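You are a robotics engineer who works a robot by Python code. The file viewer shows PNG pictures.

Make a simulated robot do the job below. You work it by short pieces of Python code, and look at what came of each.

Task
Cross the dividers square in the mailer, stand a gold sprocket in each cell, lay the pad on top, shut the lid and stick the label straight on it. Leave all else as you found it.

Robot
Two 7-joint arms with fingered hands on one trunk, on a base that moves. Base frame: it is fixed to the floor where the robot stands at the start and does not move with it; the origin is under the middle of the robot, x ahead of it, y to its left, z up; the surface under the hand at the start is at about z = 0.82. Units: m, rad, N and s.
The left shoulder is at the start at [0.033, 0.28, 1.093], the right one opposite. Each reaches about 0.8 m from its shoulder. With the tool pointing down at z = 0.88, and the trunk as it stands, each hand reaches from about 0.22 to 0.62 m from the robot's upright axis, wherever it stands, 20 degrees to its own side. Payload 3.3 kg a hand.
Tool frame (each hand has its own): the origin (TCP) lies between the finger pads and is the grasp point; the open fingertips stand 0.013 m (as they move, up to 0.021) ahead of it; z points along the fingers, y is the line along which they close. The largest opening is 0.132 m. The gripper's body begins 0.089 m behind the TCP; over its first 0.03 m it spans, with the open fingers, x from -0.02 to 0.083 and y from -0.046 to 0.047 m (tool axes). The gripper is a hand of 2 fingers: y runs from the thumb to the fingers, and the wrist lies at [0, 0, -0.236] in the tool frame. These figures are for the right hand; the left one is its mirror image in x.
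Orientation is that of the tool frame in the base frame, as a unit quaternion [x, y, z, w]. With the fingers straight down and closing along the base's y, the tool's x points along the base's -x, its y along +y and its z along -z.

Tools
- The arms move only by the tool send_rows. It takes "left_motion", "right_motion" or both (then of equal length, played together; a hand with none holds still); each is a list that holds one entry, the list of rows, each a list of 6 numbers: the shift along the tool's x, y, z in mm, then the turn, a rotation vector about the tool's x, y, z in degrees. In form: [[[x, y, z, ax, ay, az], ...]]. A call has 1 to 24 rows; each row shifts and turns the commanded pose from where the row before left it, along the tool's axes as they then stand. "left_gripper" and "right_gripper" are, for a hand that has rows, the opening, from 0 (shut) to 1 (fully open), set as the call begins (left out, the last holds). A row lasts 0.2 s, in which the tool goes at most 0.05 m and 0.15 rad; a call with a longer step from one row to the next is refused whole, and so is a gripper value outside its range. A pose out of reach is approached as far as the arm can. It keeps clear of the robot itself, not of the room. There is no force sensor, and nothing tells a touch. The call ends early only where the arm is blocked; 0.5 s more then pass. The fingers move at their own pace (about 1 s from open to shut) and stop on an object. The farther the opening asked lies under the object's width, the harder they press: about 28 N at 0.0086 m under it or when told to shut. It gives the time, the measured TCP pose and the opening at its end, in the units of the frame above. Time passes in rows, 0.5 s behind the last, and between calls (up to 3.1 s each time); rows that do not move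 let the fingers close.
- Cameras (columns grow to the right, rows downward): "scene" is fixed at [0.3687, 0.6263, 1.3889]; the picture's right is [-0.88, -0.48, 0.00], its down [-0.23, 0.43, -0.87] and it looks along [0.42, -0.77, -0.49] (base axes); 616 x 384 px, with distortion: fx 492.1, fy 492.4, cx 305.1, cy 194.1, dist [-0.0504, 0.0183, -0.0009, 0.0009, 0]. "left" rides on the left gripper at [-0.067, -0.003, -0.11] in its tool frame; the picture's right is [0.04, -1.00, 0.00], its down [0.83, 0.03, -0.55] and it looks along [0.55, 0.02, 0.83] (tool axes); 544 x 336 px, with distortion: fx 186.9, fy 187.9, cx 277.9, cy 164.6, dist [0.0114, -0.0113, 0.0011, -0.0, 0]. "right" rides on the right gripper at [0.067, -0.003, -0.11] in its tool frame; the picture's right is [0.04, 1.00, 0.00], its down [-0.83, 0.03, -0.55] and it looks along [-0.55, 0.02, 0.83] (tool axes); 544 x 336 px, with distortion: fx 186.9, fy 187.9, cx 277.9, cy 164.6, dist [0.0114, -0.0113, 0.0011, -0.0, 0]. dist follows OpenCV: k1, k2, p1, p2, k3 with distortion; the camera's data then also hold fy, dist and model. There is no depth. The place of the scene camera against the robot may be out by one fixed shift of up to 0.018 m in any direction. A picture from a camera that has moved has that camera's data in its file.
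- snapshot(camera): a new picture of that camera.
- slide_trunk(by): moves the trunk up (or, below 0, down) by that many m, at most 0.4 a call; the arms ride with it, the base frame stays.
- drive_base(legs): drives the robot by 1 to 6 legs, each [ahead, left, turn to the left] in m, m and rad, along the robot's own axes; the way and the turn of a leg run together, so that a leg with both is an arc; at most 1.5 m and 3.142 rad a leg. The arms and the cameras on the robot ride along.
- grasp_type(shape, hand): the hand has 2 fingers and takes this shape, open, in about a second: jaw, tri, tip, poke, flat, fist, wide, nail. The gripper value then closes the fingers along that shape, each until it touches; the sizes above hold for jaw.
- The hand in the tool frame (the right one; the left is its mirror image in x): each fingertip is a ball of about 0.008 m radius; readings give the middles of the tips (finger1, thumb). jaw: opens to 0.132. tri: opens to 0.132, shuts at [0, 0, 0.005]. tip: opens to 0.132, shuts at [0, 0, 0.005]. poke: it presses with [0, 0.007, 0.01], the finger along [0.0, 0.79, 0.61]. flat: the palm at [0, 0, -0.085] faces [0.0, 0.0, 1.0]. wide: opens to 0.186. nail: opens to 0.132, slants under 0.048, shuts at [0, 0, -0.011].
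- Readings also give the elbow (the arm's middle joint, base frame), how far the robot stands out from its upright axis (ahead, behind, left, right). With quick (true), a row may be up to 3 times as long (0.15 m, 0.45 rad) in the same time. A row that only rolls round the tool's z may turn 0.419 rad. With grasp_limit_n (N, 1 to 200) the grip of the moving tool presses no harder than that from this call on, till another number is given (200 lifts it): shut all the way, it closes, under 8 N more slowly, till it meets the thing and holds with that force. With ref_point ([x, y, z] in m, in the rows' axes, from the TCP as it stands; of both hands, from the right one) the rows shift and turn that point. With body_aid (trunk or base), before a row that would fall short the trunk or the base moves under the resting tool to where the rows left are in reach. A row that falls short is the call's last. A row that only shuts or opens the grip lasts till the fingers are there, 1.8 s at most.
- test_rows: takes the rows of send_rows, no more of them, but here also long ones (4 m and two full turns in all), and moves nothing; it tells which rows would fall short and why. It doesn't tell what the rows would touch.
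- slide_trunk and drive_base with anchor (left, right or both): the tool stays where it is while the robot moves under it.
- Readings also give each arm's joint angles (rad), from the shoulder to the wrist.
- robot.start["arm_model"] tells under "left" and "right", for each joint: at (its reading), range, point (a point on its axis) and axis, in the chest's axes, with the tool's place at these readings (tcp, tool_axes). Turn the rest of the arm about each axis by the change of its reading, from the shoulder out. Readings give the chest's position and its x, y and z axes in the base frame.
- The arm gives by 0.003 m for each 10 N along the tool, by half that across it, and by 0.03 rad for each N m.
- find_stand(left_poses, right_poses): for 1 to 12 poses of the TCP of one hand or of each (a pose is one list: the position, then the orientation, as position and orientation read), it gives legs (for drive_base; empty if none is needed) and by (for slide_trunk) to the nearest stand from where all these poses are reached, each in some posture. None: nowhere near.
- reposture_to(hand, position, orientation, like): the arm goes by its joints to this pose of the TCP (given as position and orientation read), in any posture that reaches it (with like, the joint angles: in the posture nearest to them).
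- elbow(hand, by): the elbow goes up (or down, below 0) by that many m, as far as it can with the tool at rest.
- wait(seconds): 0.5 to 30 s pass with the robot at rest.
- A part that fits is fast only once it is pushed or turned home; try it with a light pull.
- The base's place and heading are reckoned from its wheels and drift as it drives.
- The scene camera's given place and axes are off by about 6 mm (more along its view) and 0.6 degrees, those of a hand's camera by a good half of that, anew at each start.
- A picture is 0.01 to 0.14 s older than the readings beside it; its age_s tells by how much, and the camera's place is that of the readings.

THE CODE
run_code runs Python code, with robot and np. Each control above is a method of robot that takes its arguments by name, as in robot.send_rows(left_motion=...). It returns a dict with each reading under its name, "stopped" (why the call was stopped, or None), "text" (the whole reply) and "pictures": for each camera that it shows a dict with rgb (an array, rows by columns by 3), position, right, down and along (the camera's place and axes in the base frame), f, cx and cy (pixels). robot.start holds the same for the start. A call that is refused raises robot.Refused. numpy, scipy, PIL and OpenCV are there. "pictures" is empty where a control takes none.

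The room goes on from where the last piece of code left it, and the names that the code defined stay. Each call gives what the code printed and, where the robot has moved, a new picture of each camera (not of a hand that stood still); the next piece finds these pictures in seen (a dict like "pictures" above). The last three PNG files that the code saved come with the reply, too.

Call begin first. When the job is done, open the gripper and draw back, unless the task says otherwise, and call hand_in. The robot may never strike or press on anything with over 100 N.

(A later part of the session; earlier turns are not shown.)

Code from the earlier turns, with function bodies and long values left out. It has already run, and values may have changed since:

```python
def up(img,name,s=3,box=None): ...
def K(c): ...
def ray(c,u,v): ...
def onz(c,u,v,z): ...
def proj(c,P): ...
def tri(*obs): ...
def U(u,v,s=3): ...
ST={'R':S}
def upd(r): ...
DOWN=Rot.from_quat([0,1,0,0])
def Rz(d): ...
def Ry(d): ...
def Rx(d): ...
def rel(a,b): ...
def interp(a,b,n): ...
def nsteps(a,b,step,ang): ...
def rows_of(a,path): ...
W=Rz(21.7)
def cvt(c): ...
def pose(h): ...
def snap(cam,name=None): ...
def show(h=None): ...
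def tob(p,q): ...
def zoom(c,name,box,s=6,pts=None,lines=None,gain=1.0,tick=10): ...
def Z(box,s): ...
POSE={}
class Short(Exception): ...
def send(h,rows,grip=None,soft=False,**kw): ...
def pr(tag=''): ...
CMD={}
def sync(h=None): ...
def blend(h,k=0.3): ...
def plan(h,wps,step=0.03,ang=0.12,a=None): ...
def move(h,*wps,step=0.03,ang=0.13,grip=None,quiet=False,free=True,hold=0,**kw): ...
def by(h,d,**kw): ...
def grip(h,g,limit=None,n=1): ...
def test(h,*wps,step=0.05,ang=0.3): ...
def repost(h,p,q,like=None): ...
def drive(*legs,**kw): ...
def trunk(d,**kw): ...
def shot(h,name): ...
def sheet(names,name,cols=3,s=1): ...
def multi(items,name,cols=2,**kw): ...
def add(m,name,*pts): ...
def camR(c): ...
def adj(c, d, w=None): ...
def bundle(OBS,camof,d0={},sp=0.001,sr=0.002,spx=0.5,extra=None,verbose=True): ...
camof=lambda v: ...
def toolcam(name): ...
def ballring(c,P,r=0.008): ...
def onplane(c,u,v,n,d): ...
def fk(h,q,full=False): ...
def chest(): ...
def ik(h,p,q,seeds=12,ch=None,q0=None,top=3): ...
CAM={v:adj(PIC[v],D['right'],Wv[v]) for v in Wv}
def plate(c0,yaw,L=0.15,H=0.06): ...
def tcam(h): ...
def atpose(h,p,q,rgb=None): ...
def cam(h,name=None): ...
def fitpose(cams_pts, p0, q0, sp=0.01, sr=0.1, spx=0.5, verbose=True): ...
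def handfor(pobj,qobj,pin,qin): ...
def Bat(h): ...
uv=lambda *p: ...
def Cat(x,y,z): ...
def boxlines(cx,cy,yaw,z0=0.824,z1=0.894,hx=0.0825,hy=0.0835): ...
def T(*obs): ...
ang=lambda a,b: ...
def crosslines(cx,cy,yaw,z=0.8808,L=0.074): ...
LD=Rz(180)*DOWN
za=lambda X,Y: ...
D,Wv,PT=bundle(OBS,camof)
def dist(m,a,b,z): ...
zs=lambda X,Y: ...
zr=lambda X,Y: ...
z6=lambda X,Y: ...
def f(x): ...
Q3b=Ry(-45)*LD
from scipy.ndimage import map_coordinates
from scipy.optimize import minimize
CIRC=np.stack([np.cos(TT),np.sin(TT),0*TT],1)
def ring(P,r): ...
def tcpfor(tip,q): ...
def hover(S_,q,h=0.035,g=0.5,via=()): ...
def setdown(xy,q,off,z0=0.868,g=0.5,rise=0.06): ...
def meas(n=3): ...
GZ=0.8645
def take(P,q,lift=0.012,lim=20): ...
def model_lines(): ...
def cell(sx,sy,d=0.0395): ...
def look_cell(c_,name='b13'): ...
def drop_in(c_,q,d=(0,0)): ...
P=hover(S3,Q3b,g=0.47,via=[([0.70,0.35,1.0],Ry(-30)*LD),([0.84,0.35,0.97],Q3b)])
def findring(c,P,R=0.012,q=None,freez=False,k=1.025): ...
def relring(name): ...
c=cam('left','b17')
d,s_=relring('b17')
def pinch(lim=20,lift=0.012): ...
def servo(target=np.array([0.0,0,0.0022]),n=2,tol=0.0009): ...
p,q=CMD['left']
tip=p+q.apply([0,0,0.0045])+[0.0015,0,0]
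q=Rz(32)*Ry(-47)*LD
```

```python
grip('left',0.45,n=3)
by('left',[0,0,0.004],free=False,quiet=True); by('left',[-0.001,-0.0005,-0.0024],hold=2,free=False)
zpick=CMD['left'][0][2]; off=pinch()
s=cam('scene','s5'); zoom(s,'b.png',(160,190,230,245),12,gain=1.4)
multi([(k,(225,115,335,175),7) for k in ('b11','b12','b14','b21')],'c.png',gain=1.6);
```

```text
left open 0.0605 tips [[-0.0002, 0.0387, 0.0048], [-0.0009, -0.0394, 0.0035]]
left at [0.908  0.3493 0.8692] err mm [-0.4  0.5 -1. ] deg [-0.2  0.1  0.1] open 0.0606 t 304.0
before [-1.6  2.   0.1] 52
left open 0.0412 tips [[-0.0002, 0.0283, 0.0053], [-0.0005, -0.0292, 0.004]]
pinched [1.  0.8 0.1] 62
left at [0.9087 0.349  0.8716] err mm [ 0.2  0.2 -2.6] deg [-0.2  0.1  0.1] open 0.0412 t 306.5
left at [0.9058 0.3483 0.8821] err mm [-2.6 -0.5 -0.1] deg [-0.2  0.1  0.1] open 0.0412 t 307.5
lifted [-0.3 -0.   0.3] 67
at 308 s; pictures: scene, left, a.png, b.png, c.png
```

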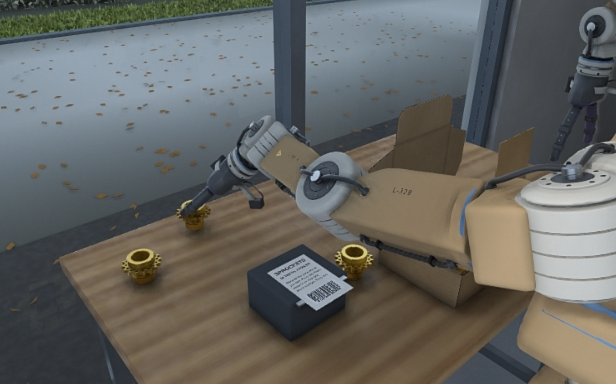

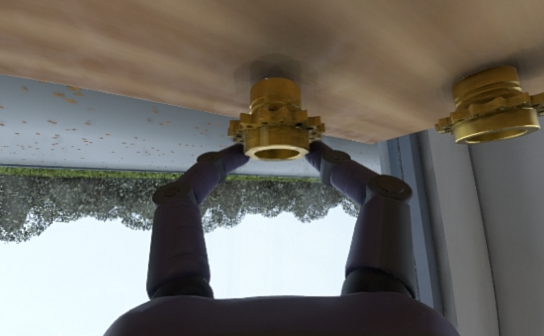

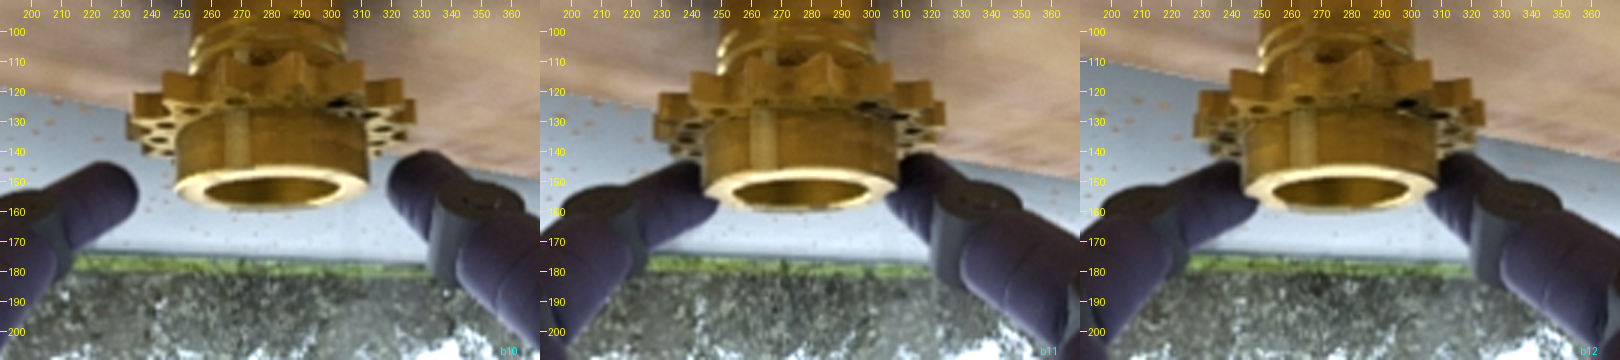

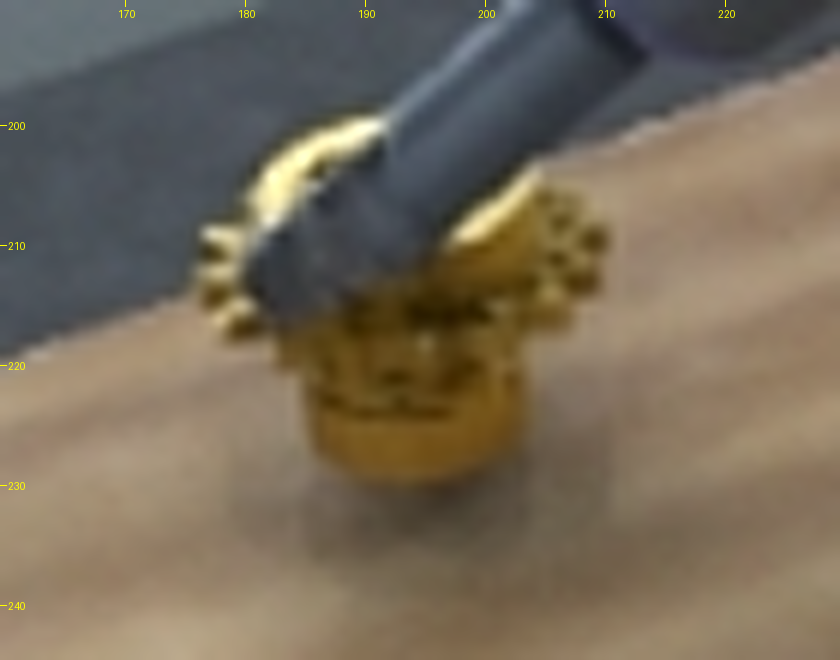

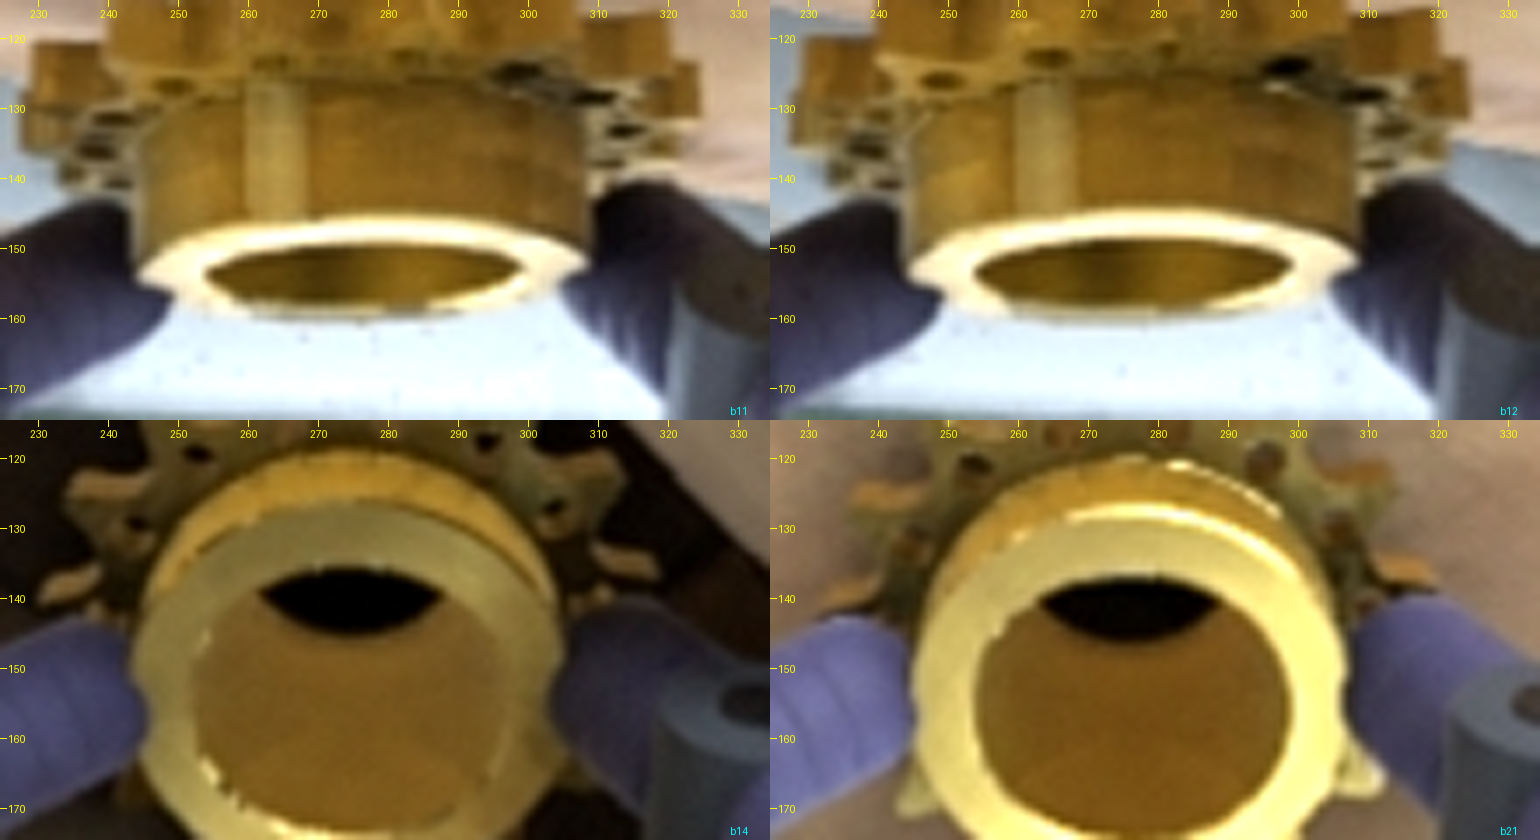

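```python
z=CMD['left'][0][2]+0.004
def qy(a): return Rz(a)*Ry(-47)*LD
ok=test('left',([0.88,0.36,z],qy(5)),([0.85,0.372,z],qy(-18)),([0.76,0.41,z],qy(-28)),([0.70,0.47,z],qy(-15)),([0.63,0.48,z],qy(-8)))
if ok:
    move('left',([0.88,0.36,z],qy(5)),([0.85,0.372,z],qy(-18)),step=0.01,ang=0.05); show('left')
    if W.apply(ST['R']['left_elbow'])[2]<1.12: upd(robot.elbow(hand='left',by=0.1)); show('left')
    move('left',([0.76,0.41,z],qy(-28)),step=0.012,ang=0.05); show('left')
    cam('left','b12'); print(relring('b12'))
```

```text
every row is in reach
left at [0.8513 0.372  0.8838] err mm [ 1.3  0.  -2.4] deg [0.  0.3 0.4] open 0.0415 t 312.4
left p [0.8513 0.372  0.8838] z [ 0.693 -0.221 -0.686] y [-0.303 -0.953  0.001] open 0.0415 q [ 1.03  0.57 -0.48  1.08 -0.99 -0.55 -0.56] elb [0.44 0.47 1.04]
 chest [0.2013 0.0462 1.1514] base [0.1896, -0.023, -0.382] trunk [-0.435, 0.326]
left p [0.8508 0.3719 0.8839] z [ 0.693 -0.221 -0.686] y [-0.303 -0.953  0.001] open 0.0415 q [ 1.53  0.76 -1.67  1.2  -0.59 -0.1   0.09] elb [0.45 0.51 1.13]
 chest [0.2013 0.0467 1.1533] base [0.1896, -0.023, -0.382] trunk [-0.435, 0.326]
left at [0.7587 0.4116 0.887 ] err mm [-1.3  1.6  0.8] deg [ 0.1 -0.1 -0.3] open 0.0415 t 316.4
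left p [0.7587 0.4116 0.887 ] z [ 0.645 -0.346 -0.682] y [-0.474 -0.88  -0.002] open 0.0415 q [ 1.5   1.12 -1.65  1.56 -0.57  0.   -0.07] elb [0.37 0.58 1.13]
 chest [0.1996 0.047  1.152 ] base [0.1896, -0.023, -0.382] trunk [-0.435, 0.326]
(array([-0.0009,  0.0007, -0.0001]), np.float64(69.8563660472585))
at 316 s; pictures: scene, left
```

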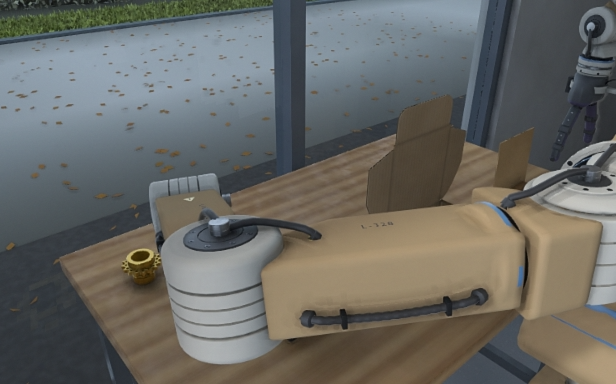

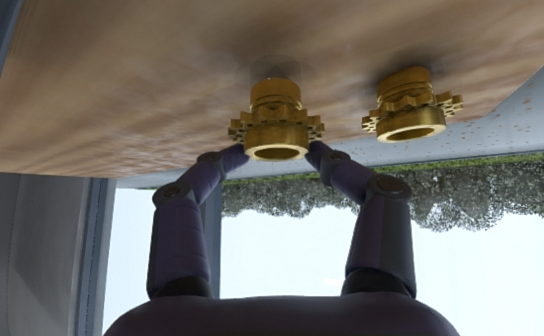

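```python
def putdown(zp,g=0.47,rise=0.05):
    p,q=CMD['left']
    move('left',([p[0],p[1],zp+0.004],q),step=0.005,free=False,quiet=True)
    move('left',([p[0],p[1],zp-0.0005],q),step=0.002,hold=3,free=False)
    grip('left',g,n=3)
    tip=p+q.apply([0,0,0.0045])
    by('left',[0,0,0.012],step=0.004,free=False,quiet=True); by('left',[0,0,rise-0.012],step=0.012,hold=1)
    c=cam('left','b9'); P2,s_=findring(c,np.array([tip[0],tip[1],0.868]),0.008); print('stands at',P2,round(s_,1)); return P2
move('left',([0.70,0.47,z],qy(-15)),([0.63,0.48,z],qy(-8)),step=0.012,ang=0.05,hold=1); show('left')
T3=putdown(zpick)
```

```text
left at [0.6275 0.4797 0.8848] err mm [-2.5 -0.3 -1.4] deg [-0.1 -0.2  0.1] open 0.0415 t 319.6
left p [0.6275 0.4797 0.8848] z [ 0.727 -0.102 -0.679] y [-0.138 -0.99   0.001] open 0.0415 q [ 1.39  1.6  -1.64  2.15 -0.51 -0.39  0.17] elb [0.24 0.62 1.15]
 chest [0.1989 0.0463 1.1524] base [0.1896, -0.023, -0.382] trunk [-0.435, 0.326]
left at [0.63   0.4801 0.869 ] err mm [ 0.8  0.2 -0.7] deg [-0.1 -0.1  0.1] open 0.0415 t 322.0
left open 0.062 tips [[-0.0001, 0.0385, 0.0047], [-0.0004, -0.0397, 0.0045]]
left at [0.6287 0.4797 0.9206] err mm [-0.6 -0.2  0.9] deg [-0.1 -0.1  0.1] open 0.062 t 326.2
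stands at [0.6287 0.4802 0.868 ] 150.7
at 326 s; pictures: scene, left
```

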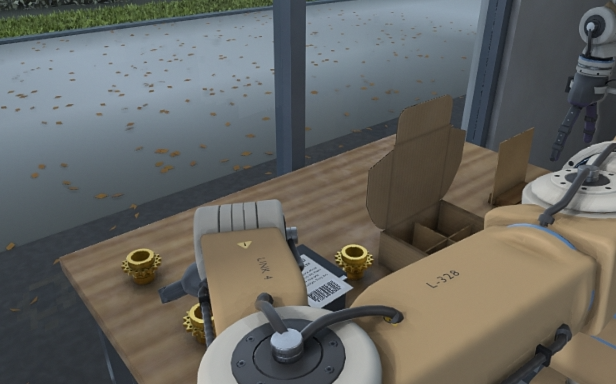

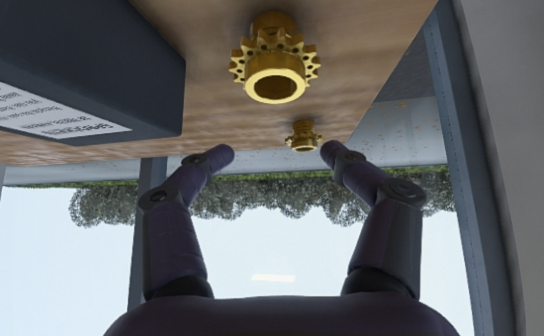

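```python
Q1=Rz(-90)*Ry(-19)*LD
by('left',[0,0,0.06])
S1=PT['S1']+[0.0015,0,0]
GZ=0.866
ok=test('left',([0.58,0.36,1.0],Rz(-50)*Ry(-20)*LD),([0.598,0.26,0.97],Q1),([0.598,0.215,0.91],Q1),([0.598,0.199,0.87],Q1),([0.44,0.22,0.89],Q1))
if ok:
    P=hover(S1,Q1,g=0.47,via=[([0.58,0.36,1.0],Rz(-50)*Ry(-20)*LD),([0.598,0.26,0.97],Q1)]); show('left')
```

```text
left at [0.6299 0.4784 0.9803] err mm [ 0.9 -1.4  0.3] deg [-0.2 -0.1 -0. ] open 0.0624 t 327.0
every row is in reach
left at [0.599  0.2057 0.9067] err mm [-0.2  1.4 -2.6] deg [-0.   0.2 -0.2] open 0.0624 t 331.4
found [0.5993 0.1966 0.868 ] 45.8
left p [0.599  0.2057 0.9067] z [-0.005 -0.326 -0.945] y [-1.     0.003  0.004] open 0.0624 q [ 1.91  0.59 -1.86  1.77 -1.08  0.34 -0.32] elb [0.47 0.47 1.22]
 chest [0.2008 0.0459 1.1531] base [0.1896, -0.023, -0.382] trunk [-0.435, 0.326]
at 331 s; pictures: scene, left, a.png
```

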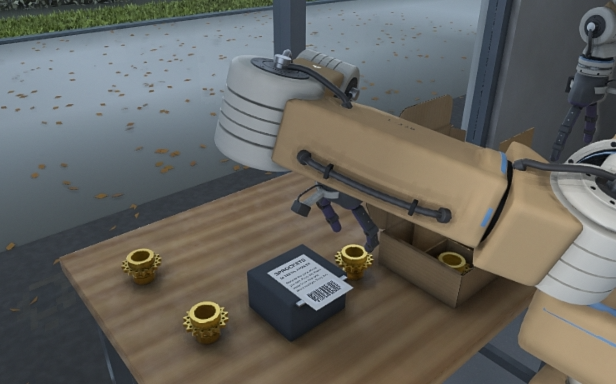

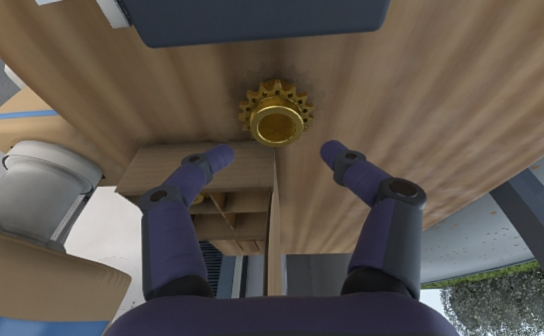

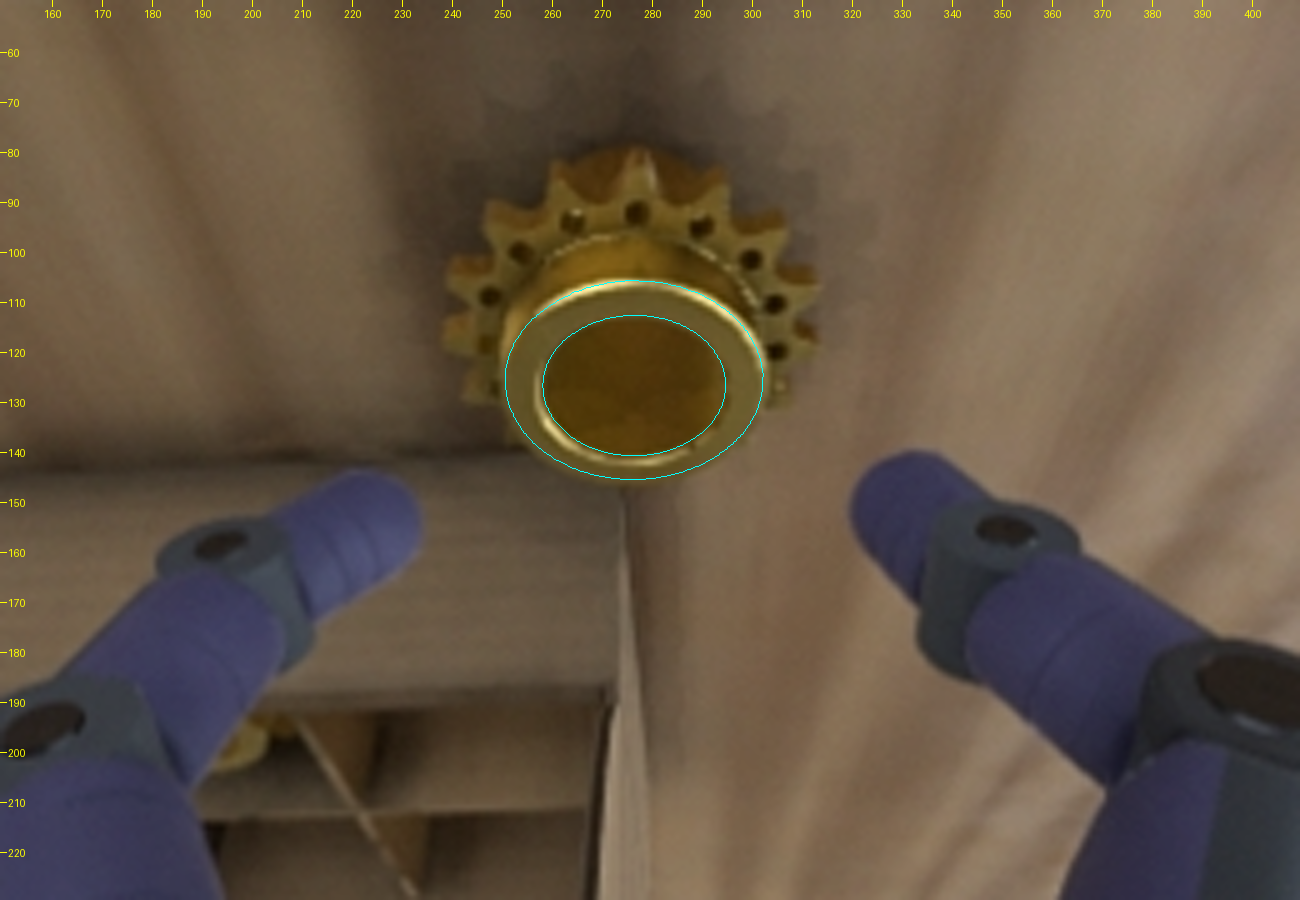

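```python
GZ=0.8653
move('left',(tcpfor([P[0],P[1],GZ+0.004],Q1),Q1),step=0.006,hold=1); move('left',(tcpfor([P[0],P[1],GZ],Q1),Q1),step=0.003,hold=3)
zpick=CMD['left'][0][2]; off=pinch()
```

```text
left at [0.5989 0.1983 0.8745] err mm [-0.4  0.3  0.9] deg [-0.   0.2 -0.2] open 0.0624 t 333.2
left at [0.5998 0.1984 0.8699] err mm [0.5 0.4 0.3] deg [-0.   0.2 -0.2] open 0.0624 t 334.2
before [-0.4 -0.3  1.5] 35
left open 0.0461 tips [[0.0003, 0.0332, 0.0062], [0.0005, -0.0293, 0.0035]]
pinched [ 1.5 -1.2  0.6] 41
bad seat; not lifting
at 336 s; pictures: scene, left, a.png
```

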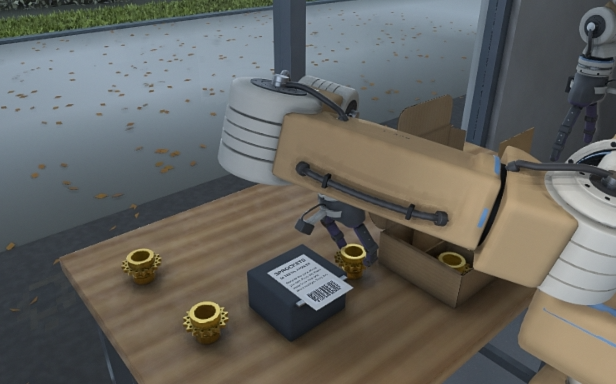

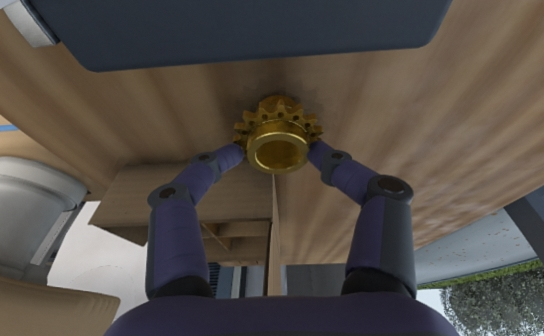

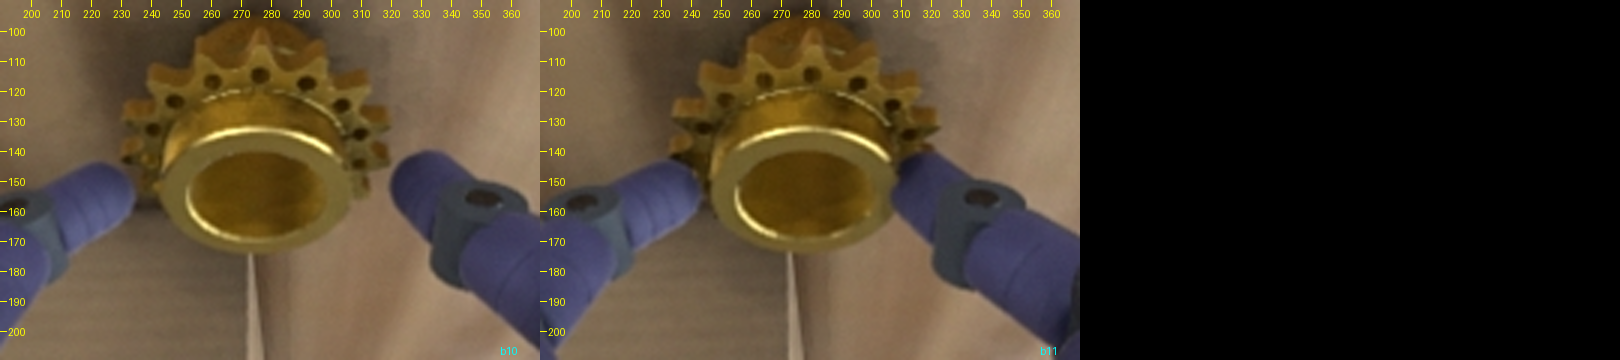

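```python
def repinch(dz=0.0015):
    global zpick
    grip('left',0.45,n=3)
    by('left',[0,0,0.003+dz],free=False,quiet=True); by('left',[0,0,-0.003],hold=2,free=False)
    zpick=CMD['left'][0][2]; return pinch()
by('left',[0.001,0,0],free=False,quiet=True)
off=repinch()
```

```text
left open 0.0603 tips [[0.0003, 0.0383, 0.0053], [-0.0001, -0.0375, 0.004]]
left at [0.6008 0.1976 0.8714] err mm [ 0.4 -0.6  0.2] deg [ 0.1 -0.2 -0. ] open 0.0603 t 339.0
before [1.2 0.4 0. ] 39
left open 0.0412 tips [[-0.0002, 0.0281, 0.0048], [0.0, -0.0265, 0.005]]
pinched [-0.1  0.7  0.2] 37
left at [0.5991 0.1989 0.8744] err mm [-1.3  0.8 -0.8] deg [-0.1 -0.1 -0.2] open 0.0412 t 341.5
left at [0.6009 0.1987 0.8836] err mm [0.5 0.5 0.4] deg [-0.  -0.2 -0. ] open 0.0412 t 342.4
lifted [-0.2  0.7  0.2] 37
at 342 s; pictures: scene, left, a.png
```

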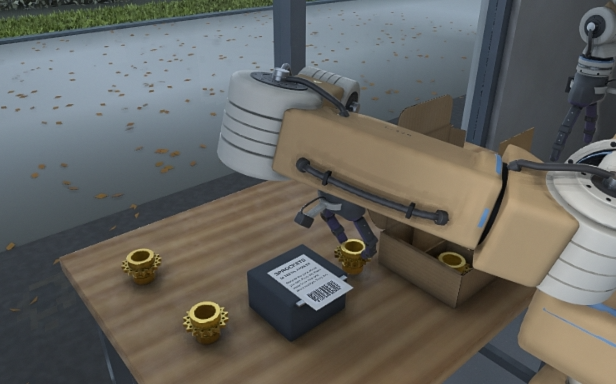

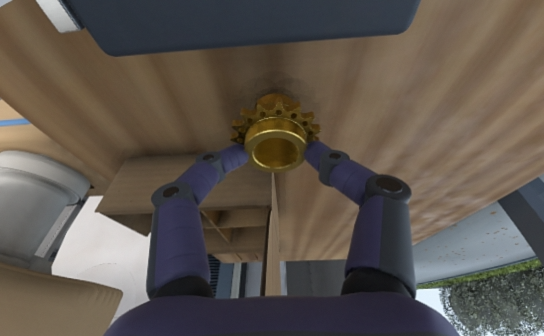

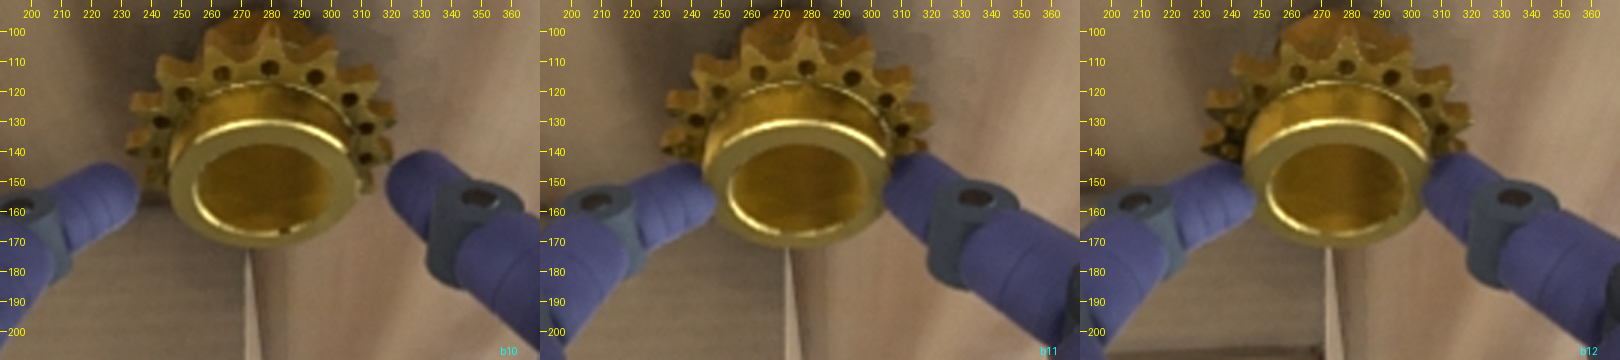

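```python
z=CMD['left'][0][2]+0.003
move('left',([0.59,0.207,z],Q1),([0.47,0.21,z],Q1),([0.445,0.225,z],Q1),step=0.012,hold=1)
T1=putdown(zpick)
Q4c=Rz(8)*Ry(-28)*LD
by('left',[0,0.02,0.07])
GZ=0.866
if test('left',([0.62,0.42,1.0],Rz(-20)*Ry(-22)*LD),([0.78,0.49,0.97],Q4c),(PT['S4'],Q4c)):
    P=hover(PT['S4'],Q4c,g=0.47,via=[([0.62,0.42,1.0],Rz(-20)*Ry(-22)*LD),([0.78,0.49,0.97],Q4c)]); show('left')
```

```text
left at [0.4455 0.2251 0.8857] err mm [ 0.5  0.1 -0.6] deg [-0.   0.3  0.2] open 0.0412 t 346.0
left at [0.4448 0.2264 0.8695] err mm [-0.3  1.4 -1.2] deg [0.1 0.3 0. ] open 0.0412 t 348.2
left open 0.0624 tips [[0.0, 0.0388, 0.0043], [0.0003, -0.0393, 0.0043]]
left at [0.4454 0.2251 0.9204] err mm [ 0.3  0.1 -0.3] deg [-0.   0.1 -0.3] open 0.0624 t 352.6
stands at [0.4439 0.226  0.868 ] 45.8
left at [0.4457 0.2447 0.9892] err mm [ 0.5 -0.3 -1.4] deg [-0.1 -0.   0.2] open 0.0624 t 353.8
every row is in reach
left at [0.8158 0.4973 0.909 ] err mm [0.6 1.6 1.1] deg [ 0.2 -0.2 -0.1] open 0.0624 t 359.0
found [0.8242 0.4963 0.868 ] 119.2
left p [0.8158 0.4973 0.909 ] z [ 0.468  0.067 -0.881] y [ 0.137 -0.991 -0.003] open 0.0624 q [ 1.87  0.61 -2.18  0.89 -0.88  0.22  0.56] elb [0.46 0.47 1.21]
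 chest [0.2013 0.0462 1.1539] base [0.1896, -0.023, -0.382] trunk [-0.435, 0.326]
at 359 s; pictures: scene, left, a.png
```

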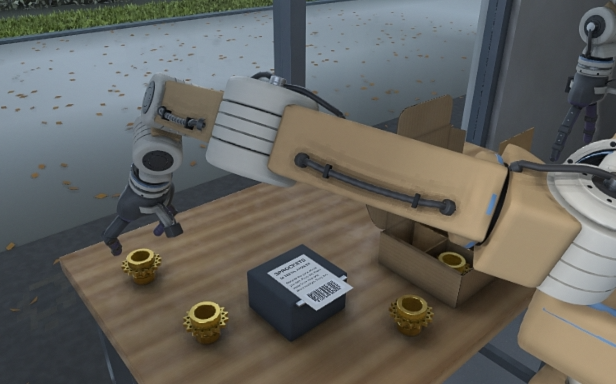

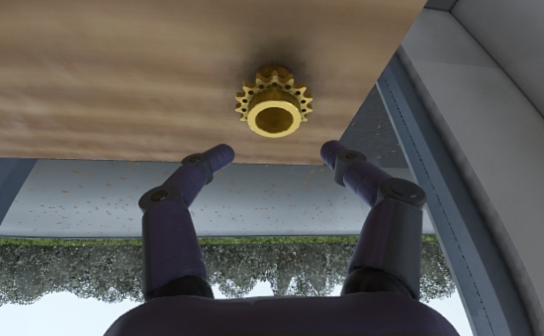

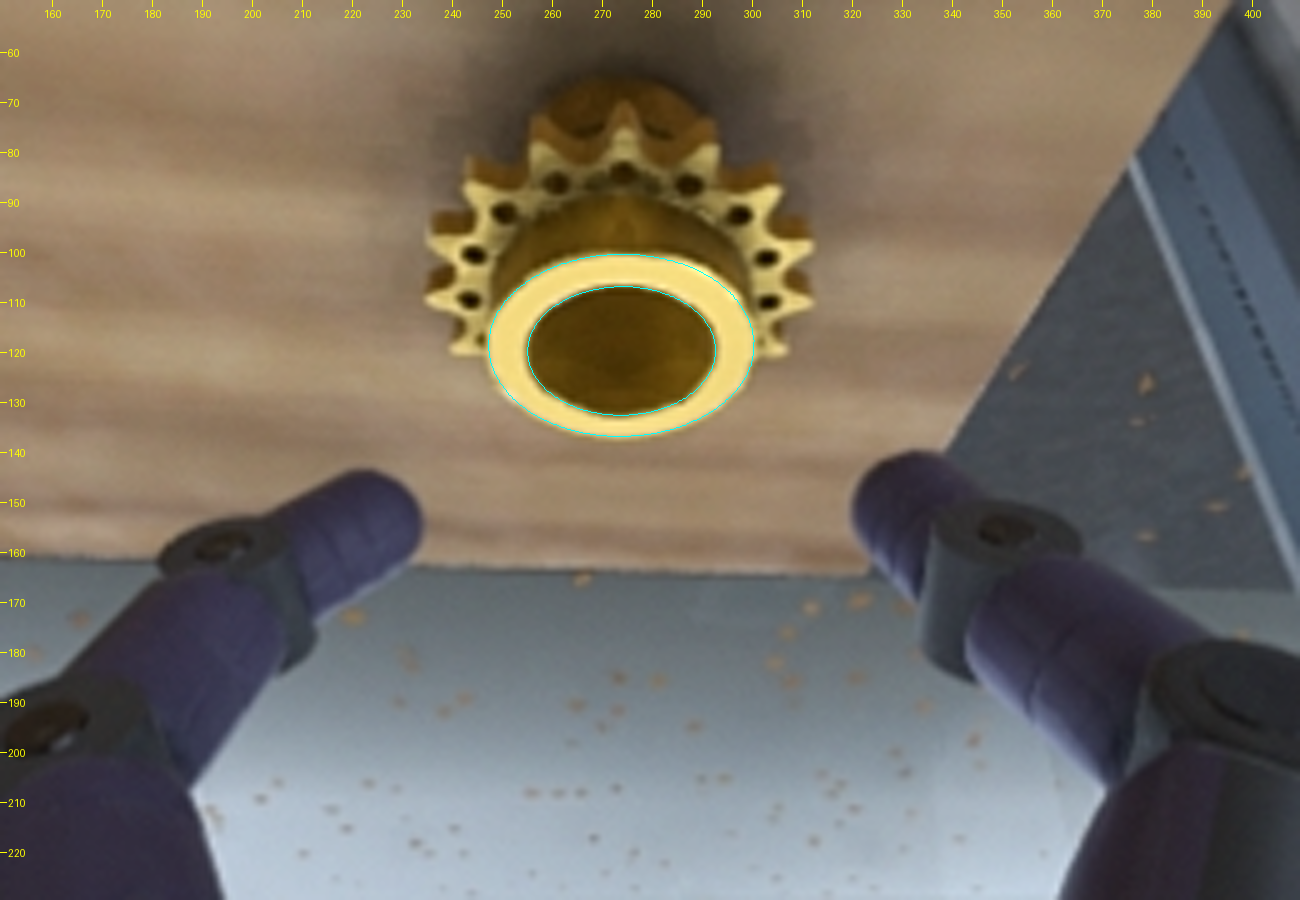

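```python
GZ=0.8665
def getit(P,q):
    global zpick
    move('left',(tcpfor([P[0],P[1],GZ+0.004],q),q),step=0.006,hold=1,quiet=True); move('left',(tcpfor([P[0],P[1],GZ],q),q),step=0.003,hold=3)
    servo(np.array([0,0,0.0005]),n=2,tol=0.0013)
    zpick=CMD['left'][0][2]; off=pinch()
    if off is None and ST['R']['left_opening']>0.044: off=repinch()
    return off
off=getit(P,Q4c)
if off is not None and abs(off[2]+0.004)<0.003:
    z=CMD['left'][0][2]
    move('left',([0.712,0.47,z],Q4c),step=0.012,hold=1)
    T4=putdown(zpick)
```

```text
left at [0.8229 0.4962 0.8704] err mm [ 0.8  0.3 -0.1] deg [-0.1 -0.1  0.3] open 0.0624 t 361.6
servo [1.9 1.3 0.6] 118
servo [ 0.3 -0.2  0.4] 115
before [ 0.3 -0.2  0.4] 118
left open 0.0411 tips [[0.0006, 0.0278, 0.0047], [-0.0004, -0.0289, 0.0045]]
pinched [ 0.6 -0.3  0.1] 115
left at [0.8234 0.4977 0.8739] err mm [-0.9  0.3 -0.7] deg [0.2 0.  0.3] open 0.041 t 365.0
left at [0.8247 0.4975 0.8835] err mm [0.4 0.1 0.9] deg [ 0.1 -0.   0.2] open 0.041 t 366.0
lifted [ 0.6 -0.3 -0. ] 105
left at [0.7106 0.4696 0.8817] err mm [-1.4 -0.4 -1.2] deg [ 0.1 -0.2 -0.1] open 0.041 t 368.5
left at [0.7114 0.4696 0.8702] err mm [-0.2 -0.3  0.1] deg [ 0.1 -0.1 -0.1] open 0.041 t 371.2
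left open 0.0618 tips [[0.0005, 0.039, 0.0045], [-0.0009, -0.0398, 0.0051]]
left at [0.7092 0.468  0.9203] err mm [-2.4 -1.9  0.2] deg [ 0.1 -0.1 -0.2] open 0.0618 t 374.9
stands at [0.7131 0.4707 0.868 ] 128.3
at 375 s; pictures: scene, left, a.png
```

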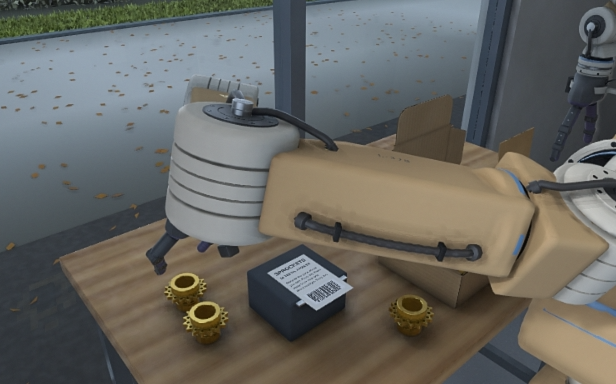

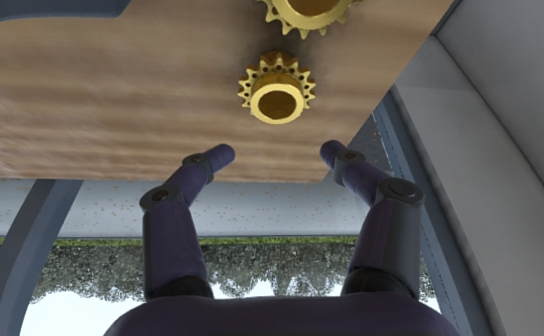

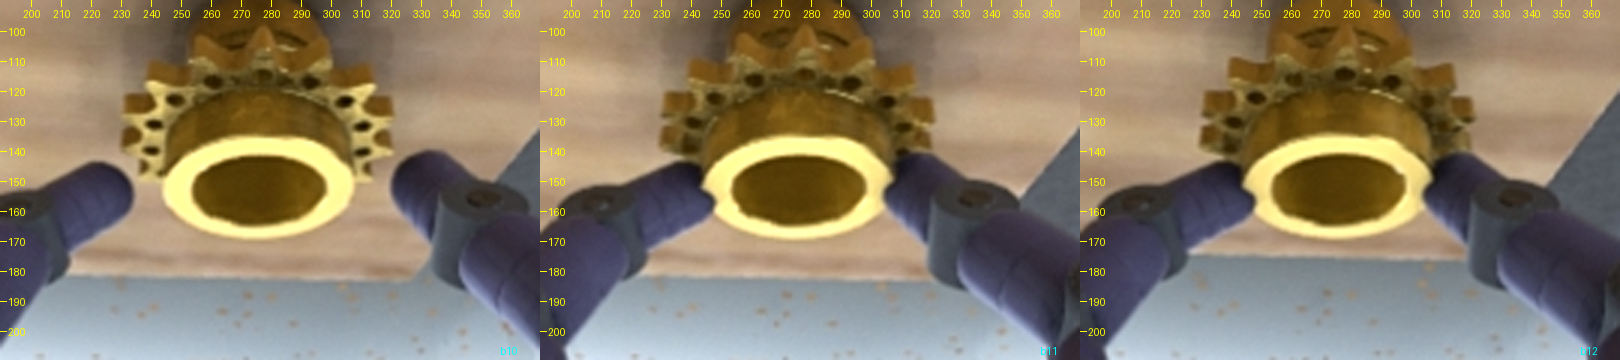

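```python
move('left',([0.66,0.47,0.99],Rz(0)*Ry(-15)*LD))
QP=Rz(35)*Ry(-45)*DOWN
ok=test('right',([0.50,-0.15,1.03],Rz(20)*Ry(-25)*DOWN),([0.565,0.02,1.03],QP),([0.645,0.02,1.02],QP))
if ok:
    move('right',([0.50,-0.15,1.03],Rz(20)*Ry(-25)*DOWN),([0.56,0.02,1.03],QP),grip=0.0)
    cam('scene','s5')
    move('right',([0.605,0.02,1.028],QP),step=0.006,hold=1); cam('scene','s6')
    move('right',([0.64,0.02,1.02],QP),step=0.006,hold=2); cam('scene','s7')
    move('right',([0.56,0.02,1.03],QP),step=0.012,hold=3); cam('scene','s8')
    multi([(k,(330,70,560,320),3.4) for k in ('s5','s6','s7','s8')],'a.png',gain=1.5,tick=20)
```

```text
left at [0.6614 0.4722 0.9925] err mm [1.4 2.2 2.5] deg [-0.2  0.1  0.1] open 0.0618 t 376.7
right hand would fall short: row 2, 3, 4 (row 2: joint 1, 4 at its end (1 is at the shoulder); short by 0.012 m and 0.052 rad; another posture of the arm reaches the last pose; with body_aid the robot looks for a place from which the rows are in reach)
at 377 s; pictures: scene, left
```

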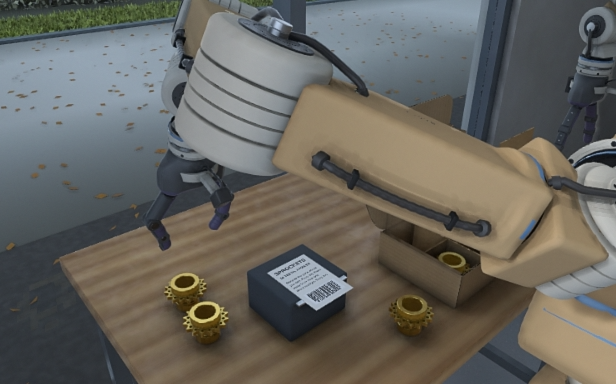

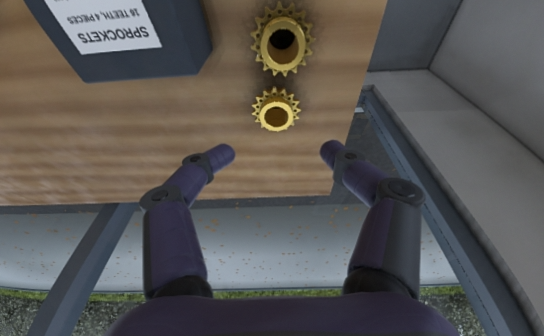

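```python
trunk(0.10)
move('left',([0.55,0.38,1.12],LD))
def pushlid():
    ok=test('right',([0.50,-0.15,1.03],Rz(20)*Ry(-25)*DOWN),([0.565,0.02,1.03],QP),([0.645,0.02,1.02],QP))
    if ok:
        move('right',([0.50,-0.15,1.03],Rz(20)*Ry(-25)*DOWN),([0.56,0.02,1.03],QP),grip=0.0)
        cam('scene','s5')
        move('right',([0.605,0.02,1.028],QP),step=0.006,hold=1); cam('scene','s6')
        move('right',([0.64,0.02,1.02],QP),step=0.006,hold=2); cam('scene','s7')
        move('right',([0.56,0.02,1.03],QP),step=0.012,hold=3); cam('scene','s8')
        multi([(k,(330,70,560,320),3.4) for k in ('s5','s6','s7','s8')],'a.png',gain=1.5,tick=20)
pushlid()
```

```text
left p [0.6606 0.471  1.0902] z [ 0.257 -0.003 -0.966] y [-0.001 -1.     0.003] open 0.0618 q [ 2.15  0.9  -1.93  1.48 -1.46  0.2   0.56] elb [0.39 0.54 1.35]
right p [ 0.4613 -0.2793  1.0882] z [ 0.  0. -1.] y [0.002 1.    0.   ] open 0.1318 q [ 2.44  0.95 -1.96  2.37 -1.46  0.56  1.35] elb [ 0.34 -0.46  1.39]
 chest [0.1943 0.045  1.2521] base [0.1896, -0.023, -0.382] trunk [-0.535, 0.226]
left at [0.5498 0.378  1.1214] err mm [-0.2 -2.   1.4] deg [ 0.4 -0.   0.3] open 0.0618 t 380.0
right hand would fall short: row 2, 3, 4, 5, 6 (row 2: joint 3, 4 at its end (1 is at the shoulder); short by 0.035 m and 0.14 rad; another posture of the arm reaches the last pose; with body_aid the robot looks for a place from which the rows are in reach)
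at 380 s; pictures: scene, right, left
```

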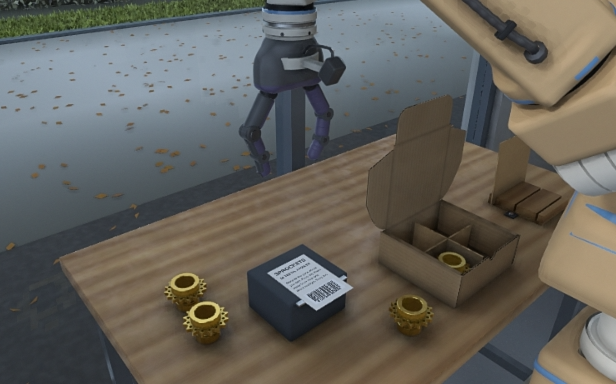

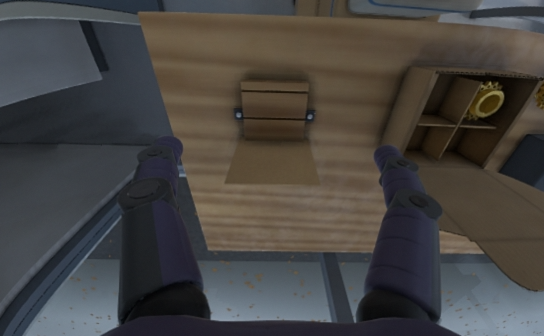

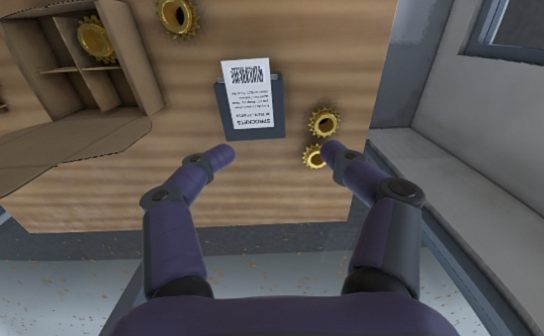

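```python
QP=Rz(30)*Ry(-35)*DOWN
via=([0.50,-0.08,1.04],Rz(15)*Ry(-10)*DOWN)
ok=test('right',via,([0.555,0.02,1.03],QP),([0.645,0.02,1.02],QP))
if ok:
    move('right',via,([0.555,0.02,1.03],QP),grip=0.0)
    cam('scene','s5')
    move('right',([0.605,0.02,1.028],QP),step=0.006,hold=1); cam('scene','s6')
    move('right',([0.64,0.02,1.02],QP),step=0.006,hold=2); cam('scene','s7')
    move('right',([0.555,0.02,1.03],QP),step=0.012,hold=3); cam('scene','s8')
    multi([(k,(330,70,560,320),3.4) for k in ('s5','s6','s7','s8')],'a.png',gain=1.5,tick=20)
```

```text
every row is in reach
right at [0.5568 0.0209 1.0326] err mm [1.8 0.9 2.6] deg [-0.3  0.1 -0.2] open 0.0663 t 382.8
right at [0.6047 0.0181 1.0265] err mm [-0.3 -1.9 -1.5] deg [-0.1  0.1 -0. ] open 0.0 t 386.0
right at [0.6403 0.019  1.0192] err mm [ 0.3 -1.  -0.8] deg [ 0.1 -0.1  0.1] open 0.0 t 387.6
right at [0.5559 0.0187 1.03  ] err mm [ 0.9 -1.3  0. ] deg [ 0.2 -0.1  0. ] open 0.0 t 389.9
at 390 s; pictures: scene, right, a.png
```

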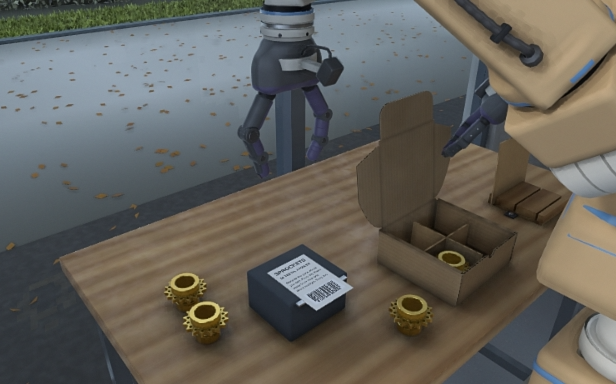

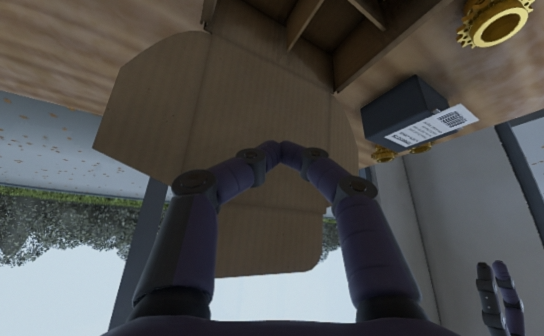

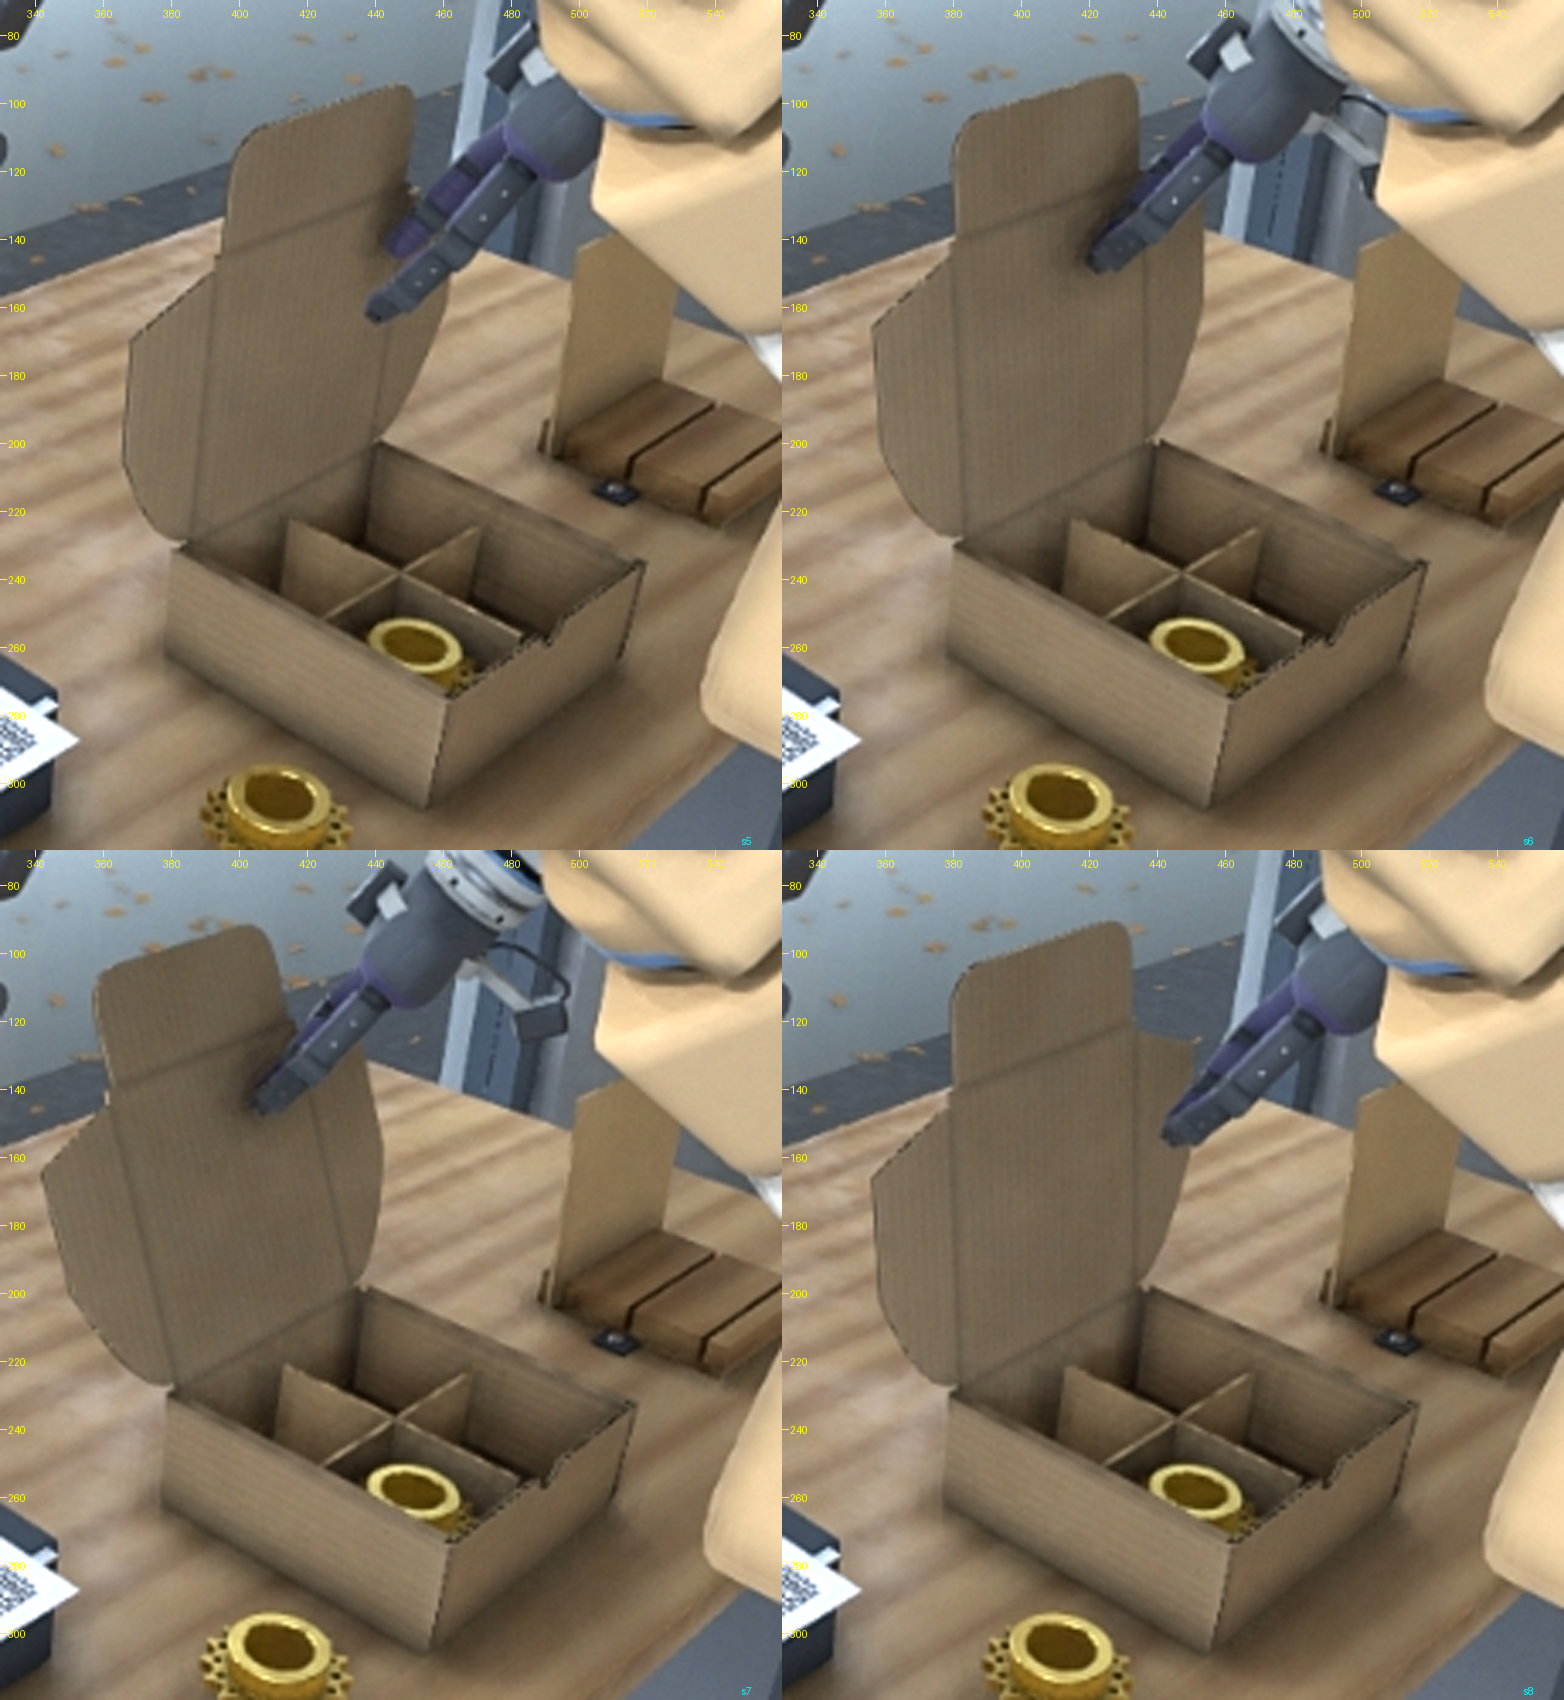

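```python
move('right',([0.50,-0.08,1.04],Rz(15)*Ry(-10)*DOWN),([0.47,-0.28,1.07],DOWN),grip=1)
move('left',([0.50,0.20,1.03],LD),([0.48,0.085,0.98],LD),grip=0.8,hold=3)
c=cam('left','b24')
zoom(c,'a.png',(110,10,410,240),5,lines=model_lines(),gain=1.8);
```

```text
right at [ 0.47   -0.2806  1.0682] err mm [-0.  -0.6 -1.8] deg [-0.1 -0.   0. ] open 0.1309 t 393.1
left at [0.4813 0.0847 0.9799] err mm [ 1.3 -0.3 -0.1] deg [0.2 0.2 0.3] open 0.1022 t 396.8
at 397 s; pictures: scene, right, left, a.png
```

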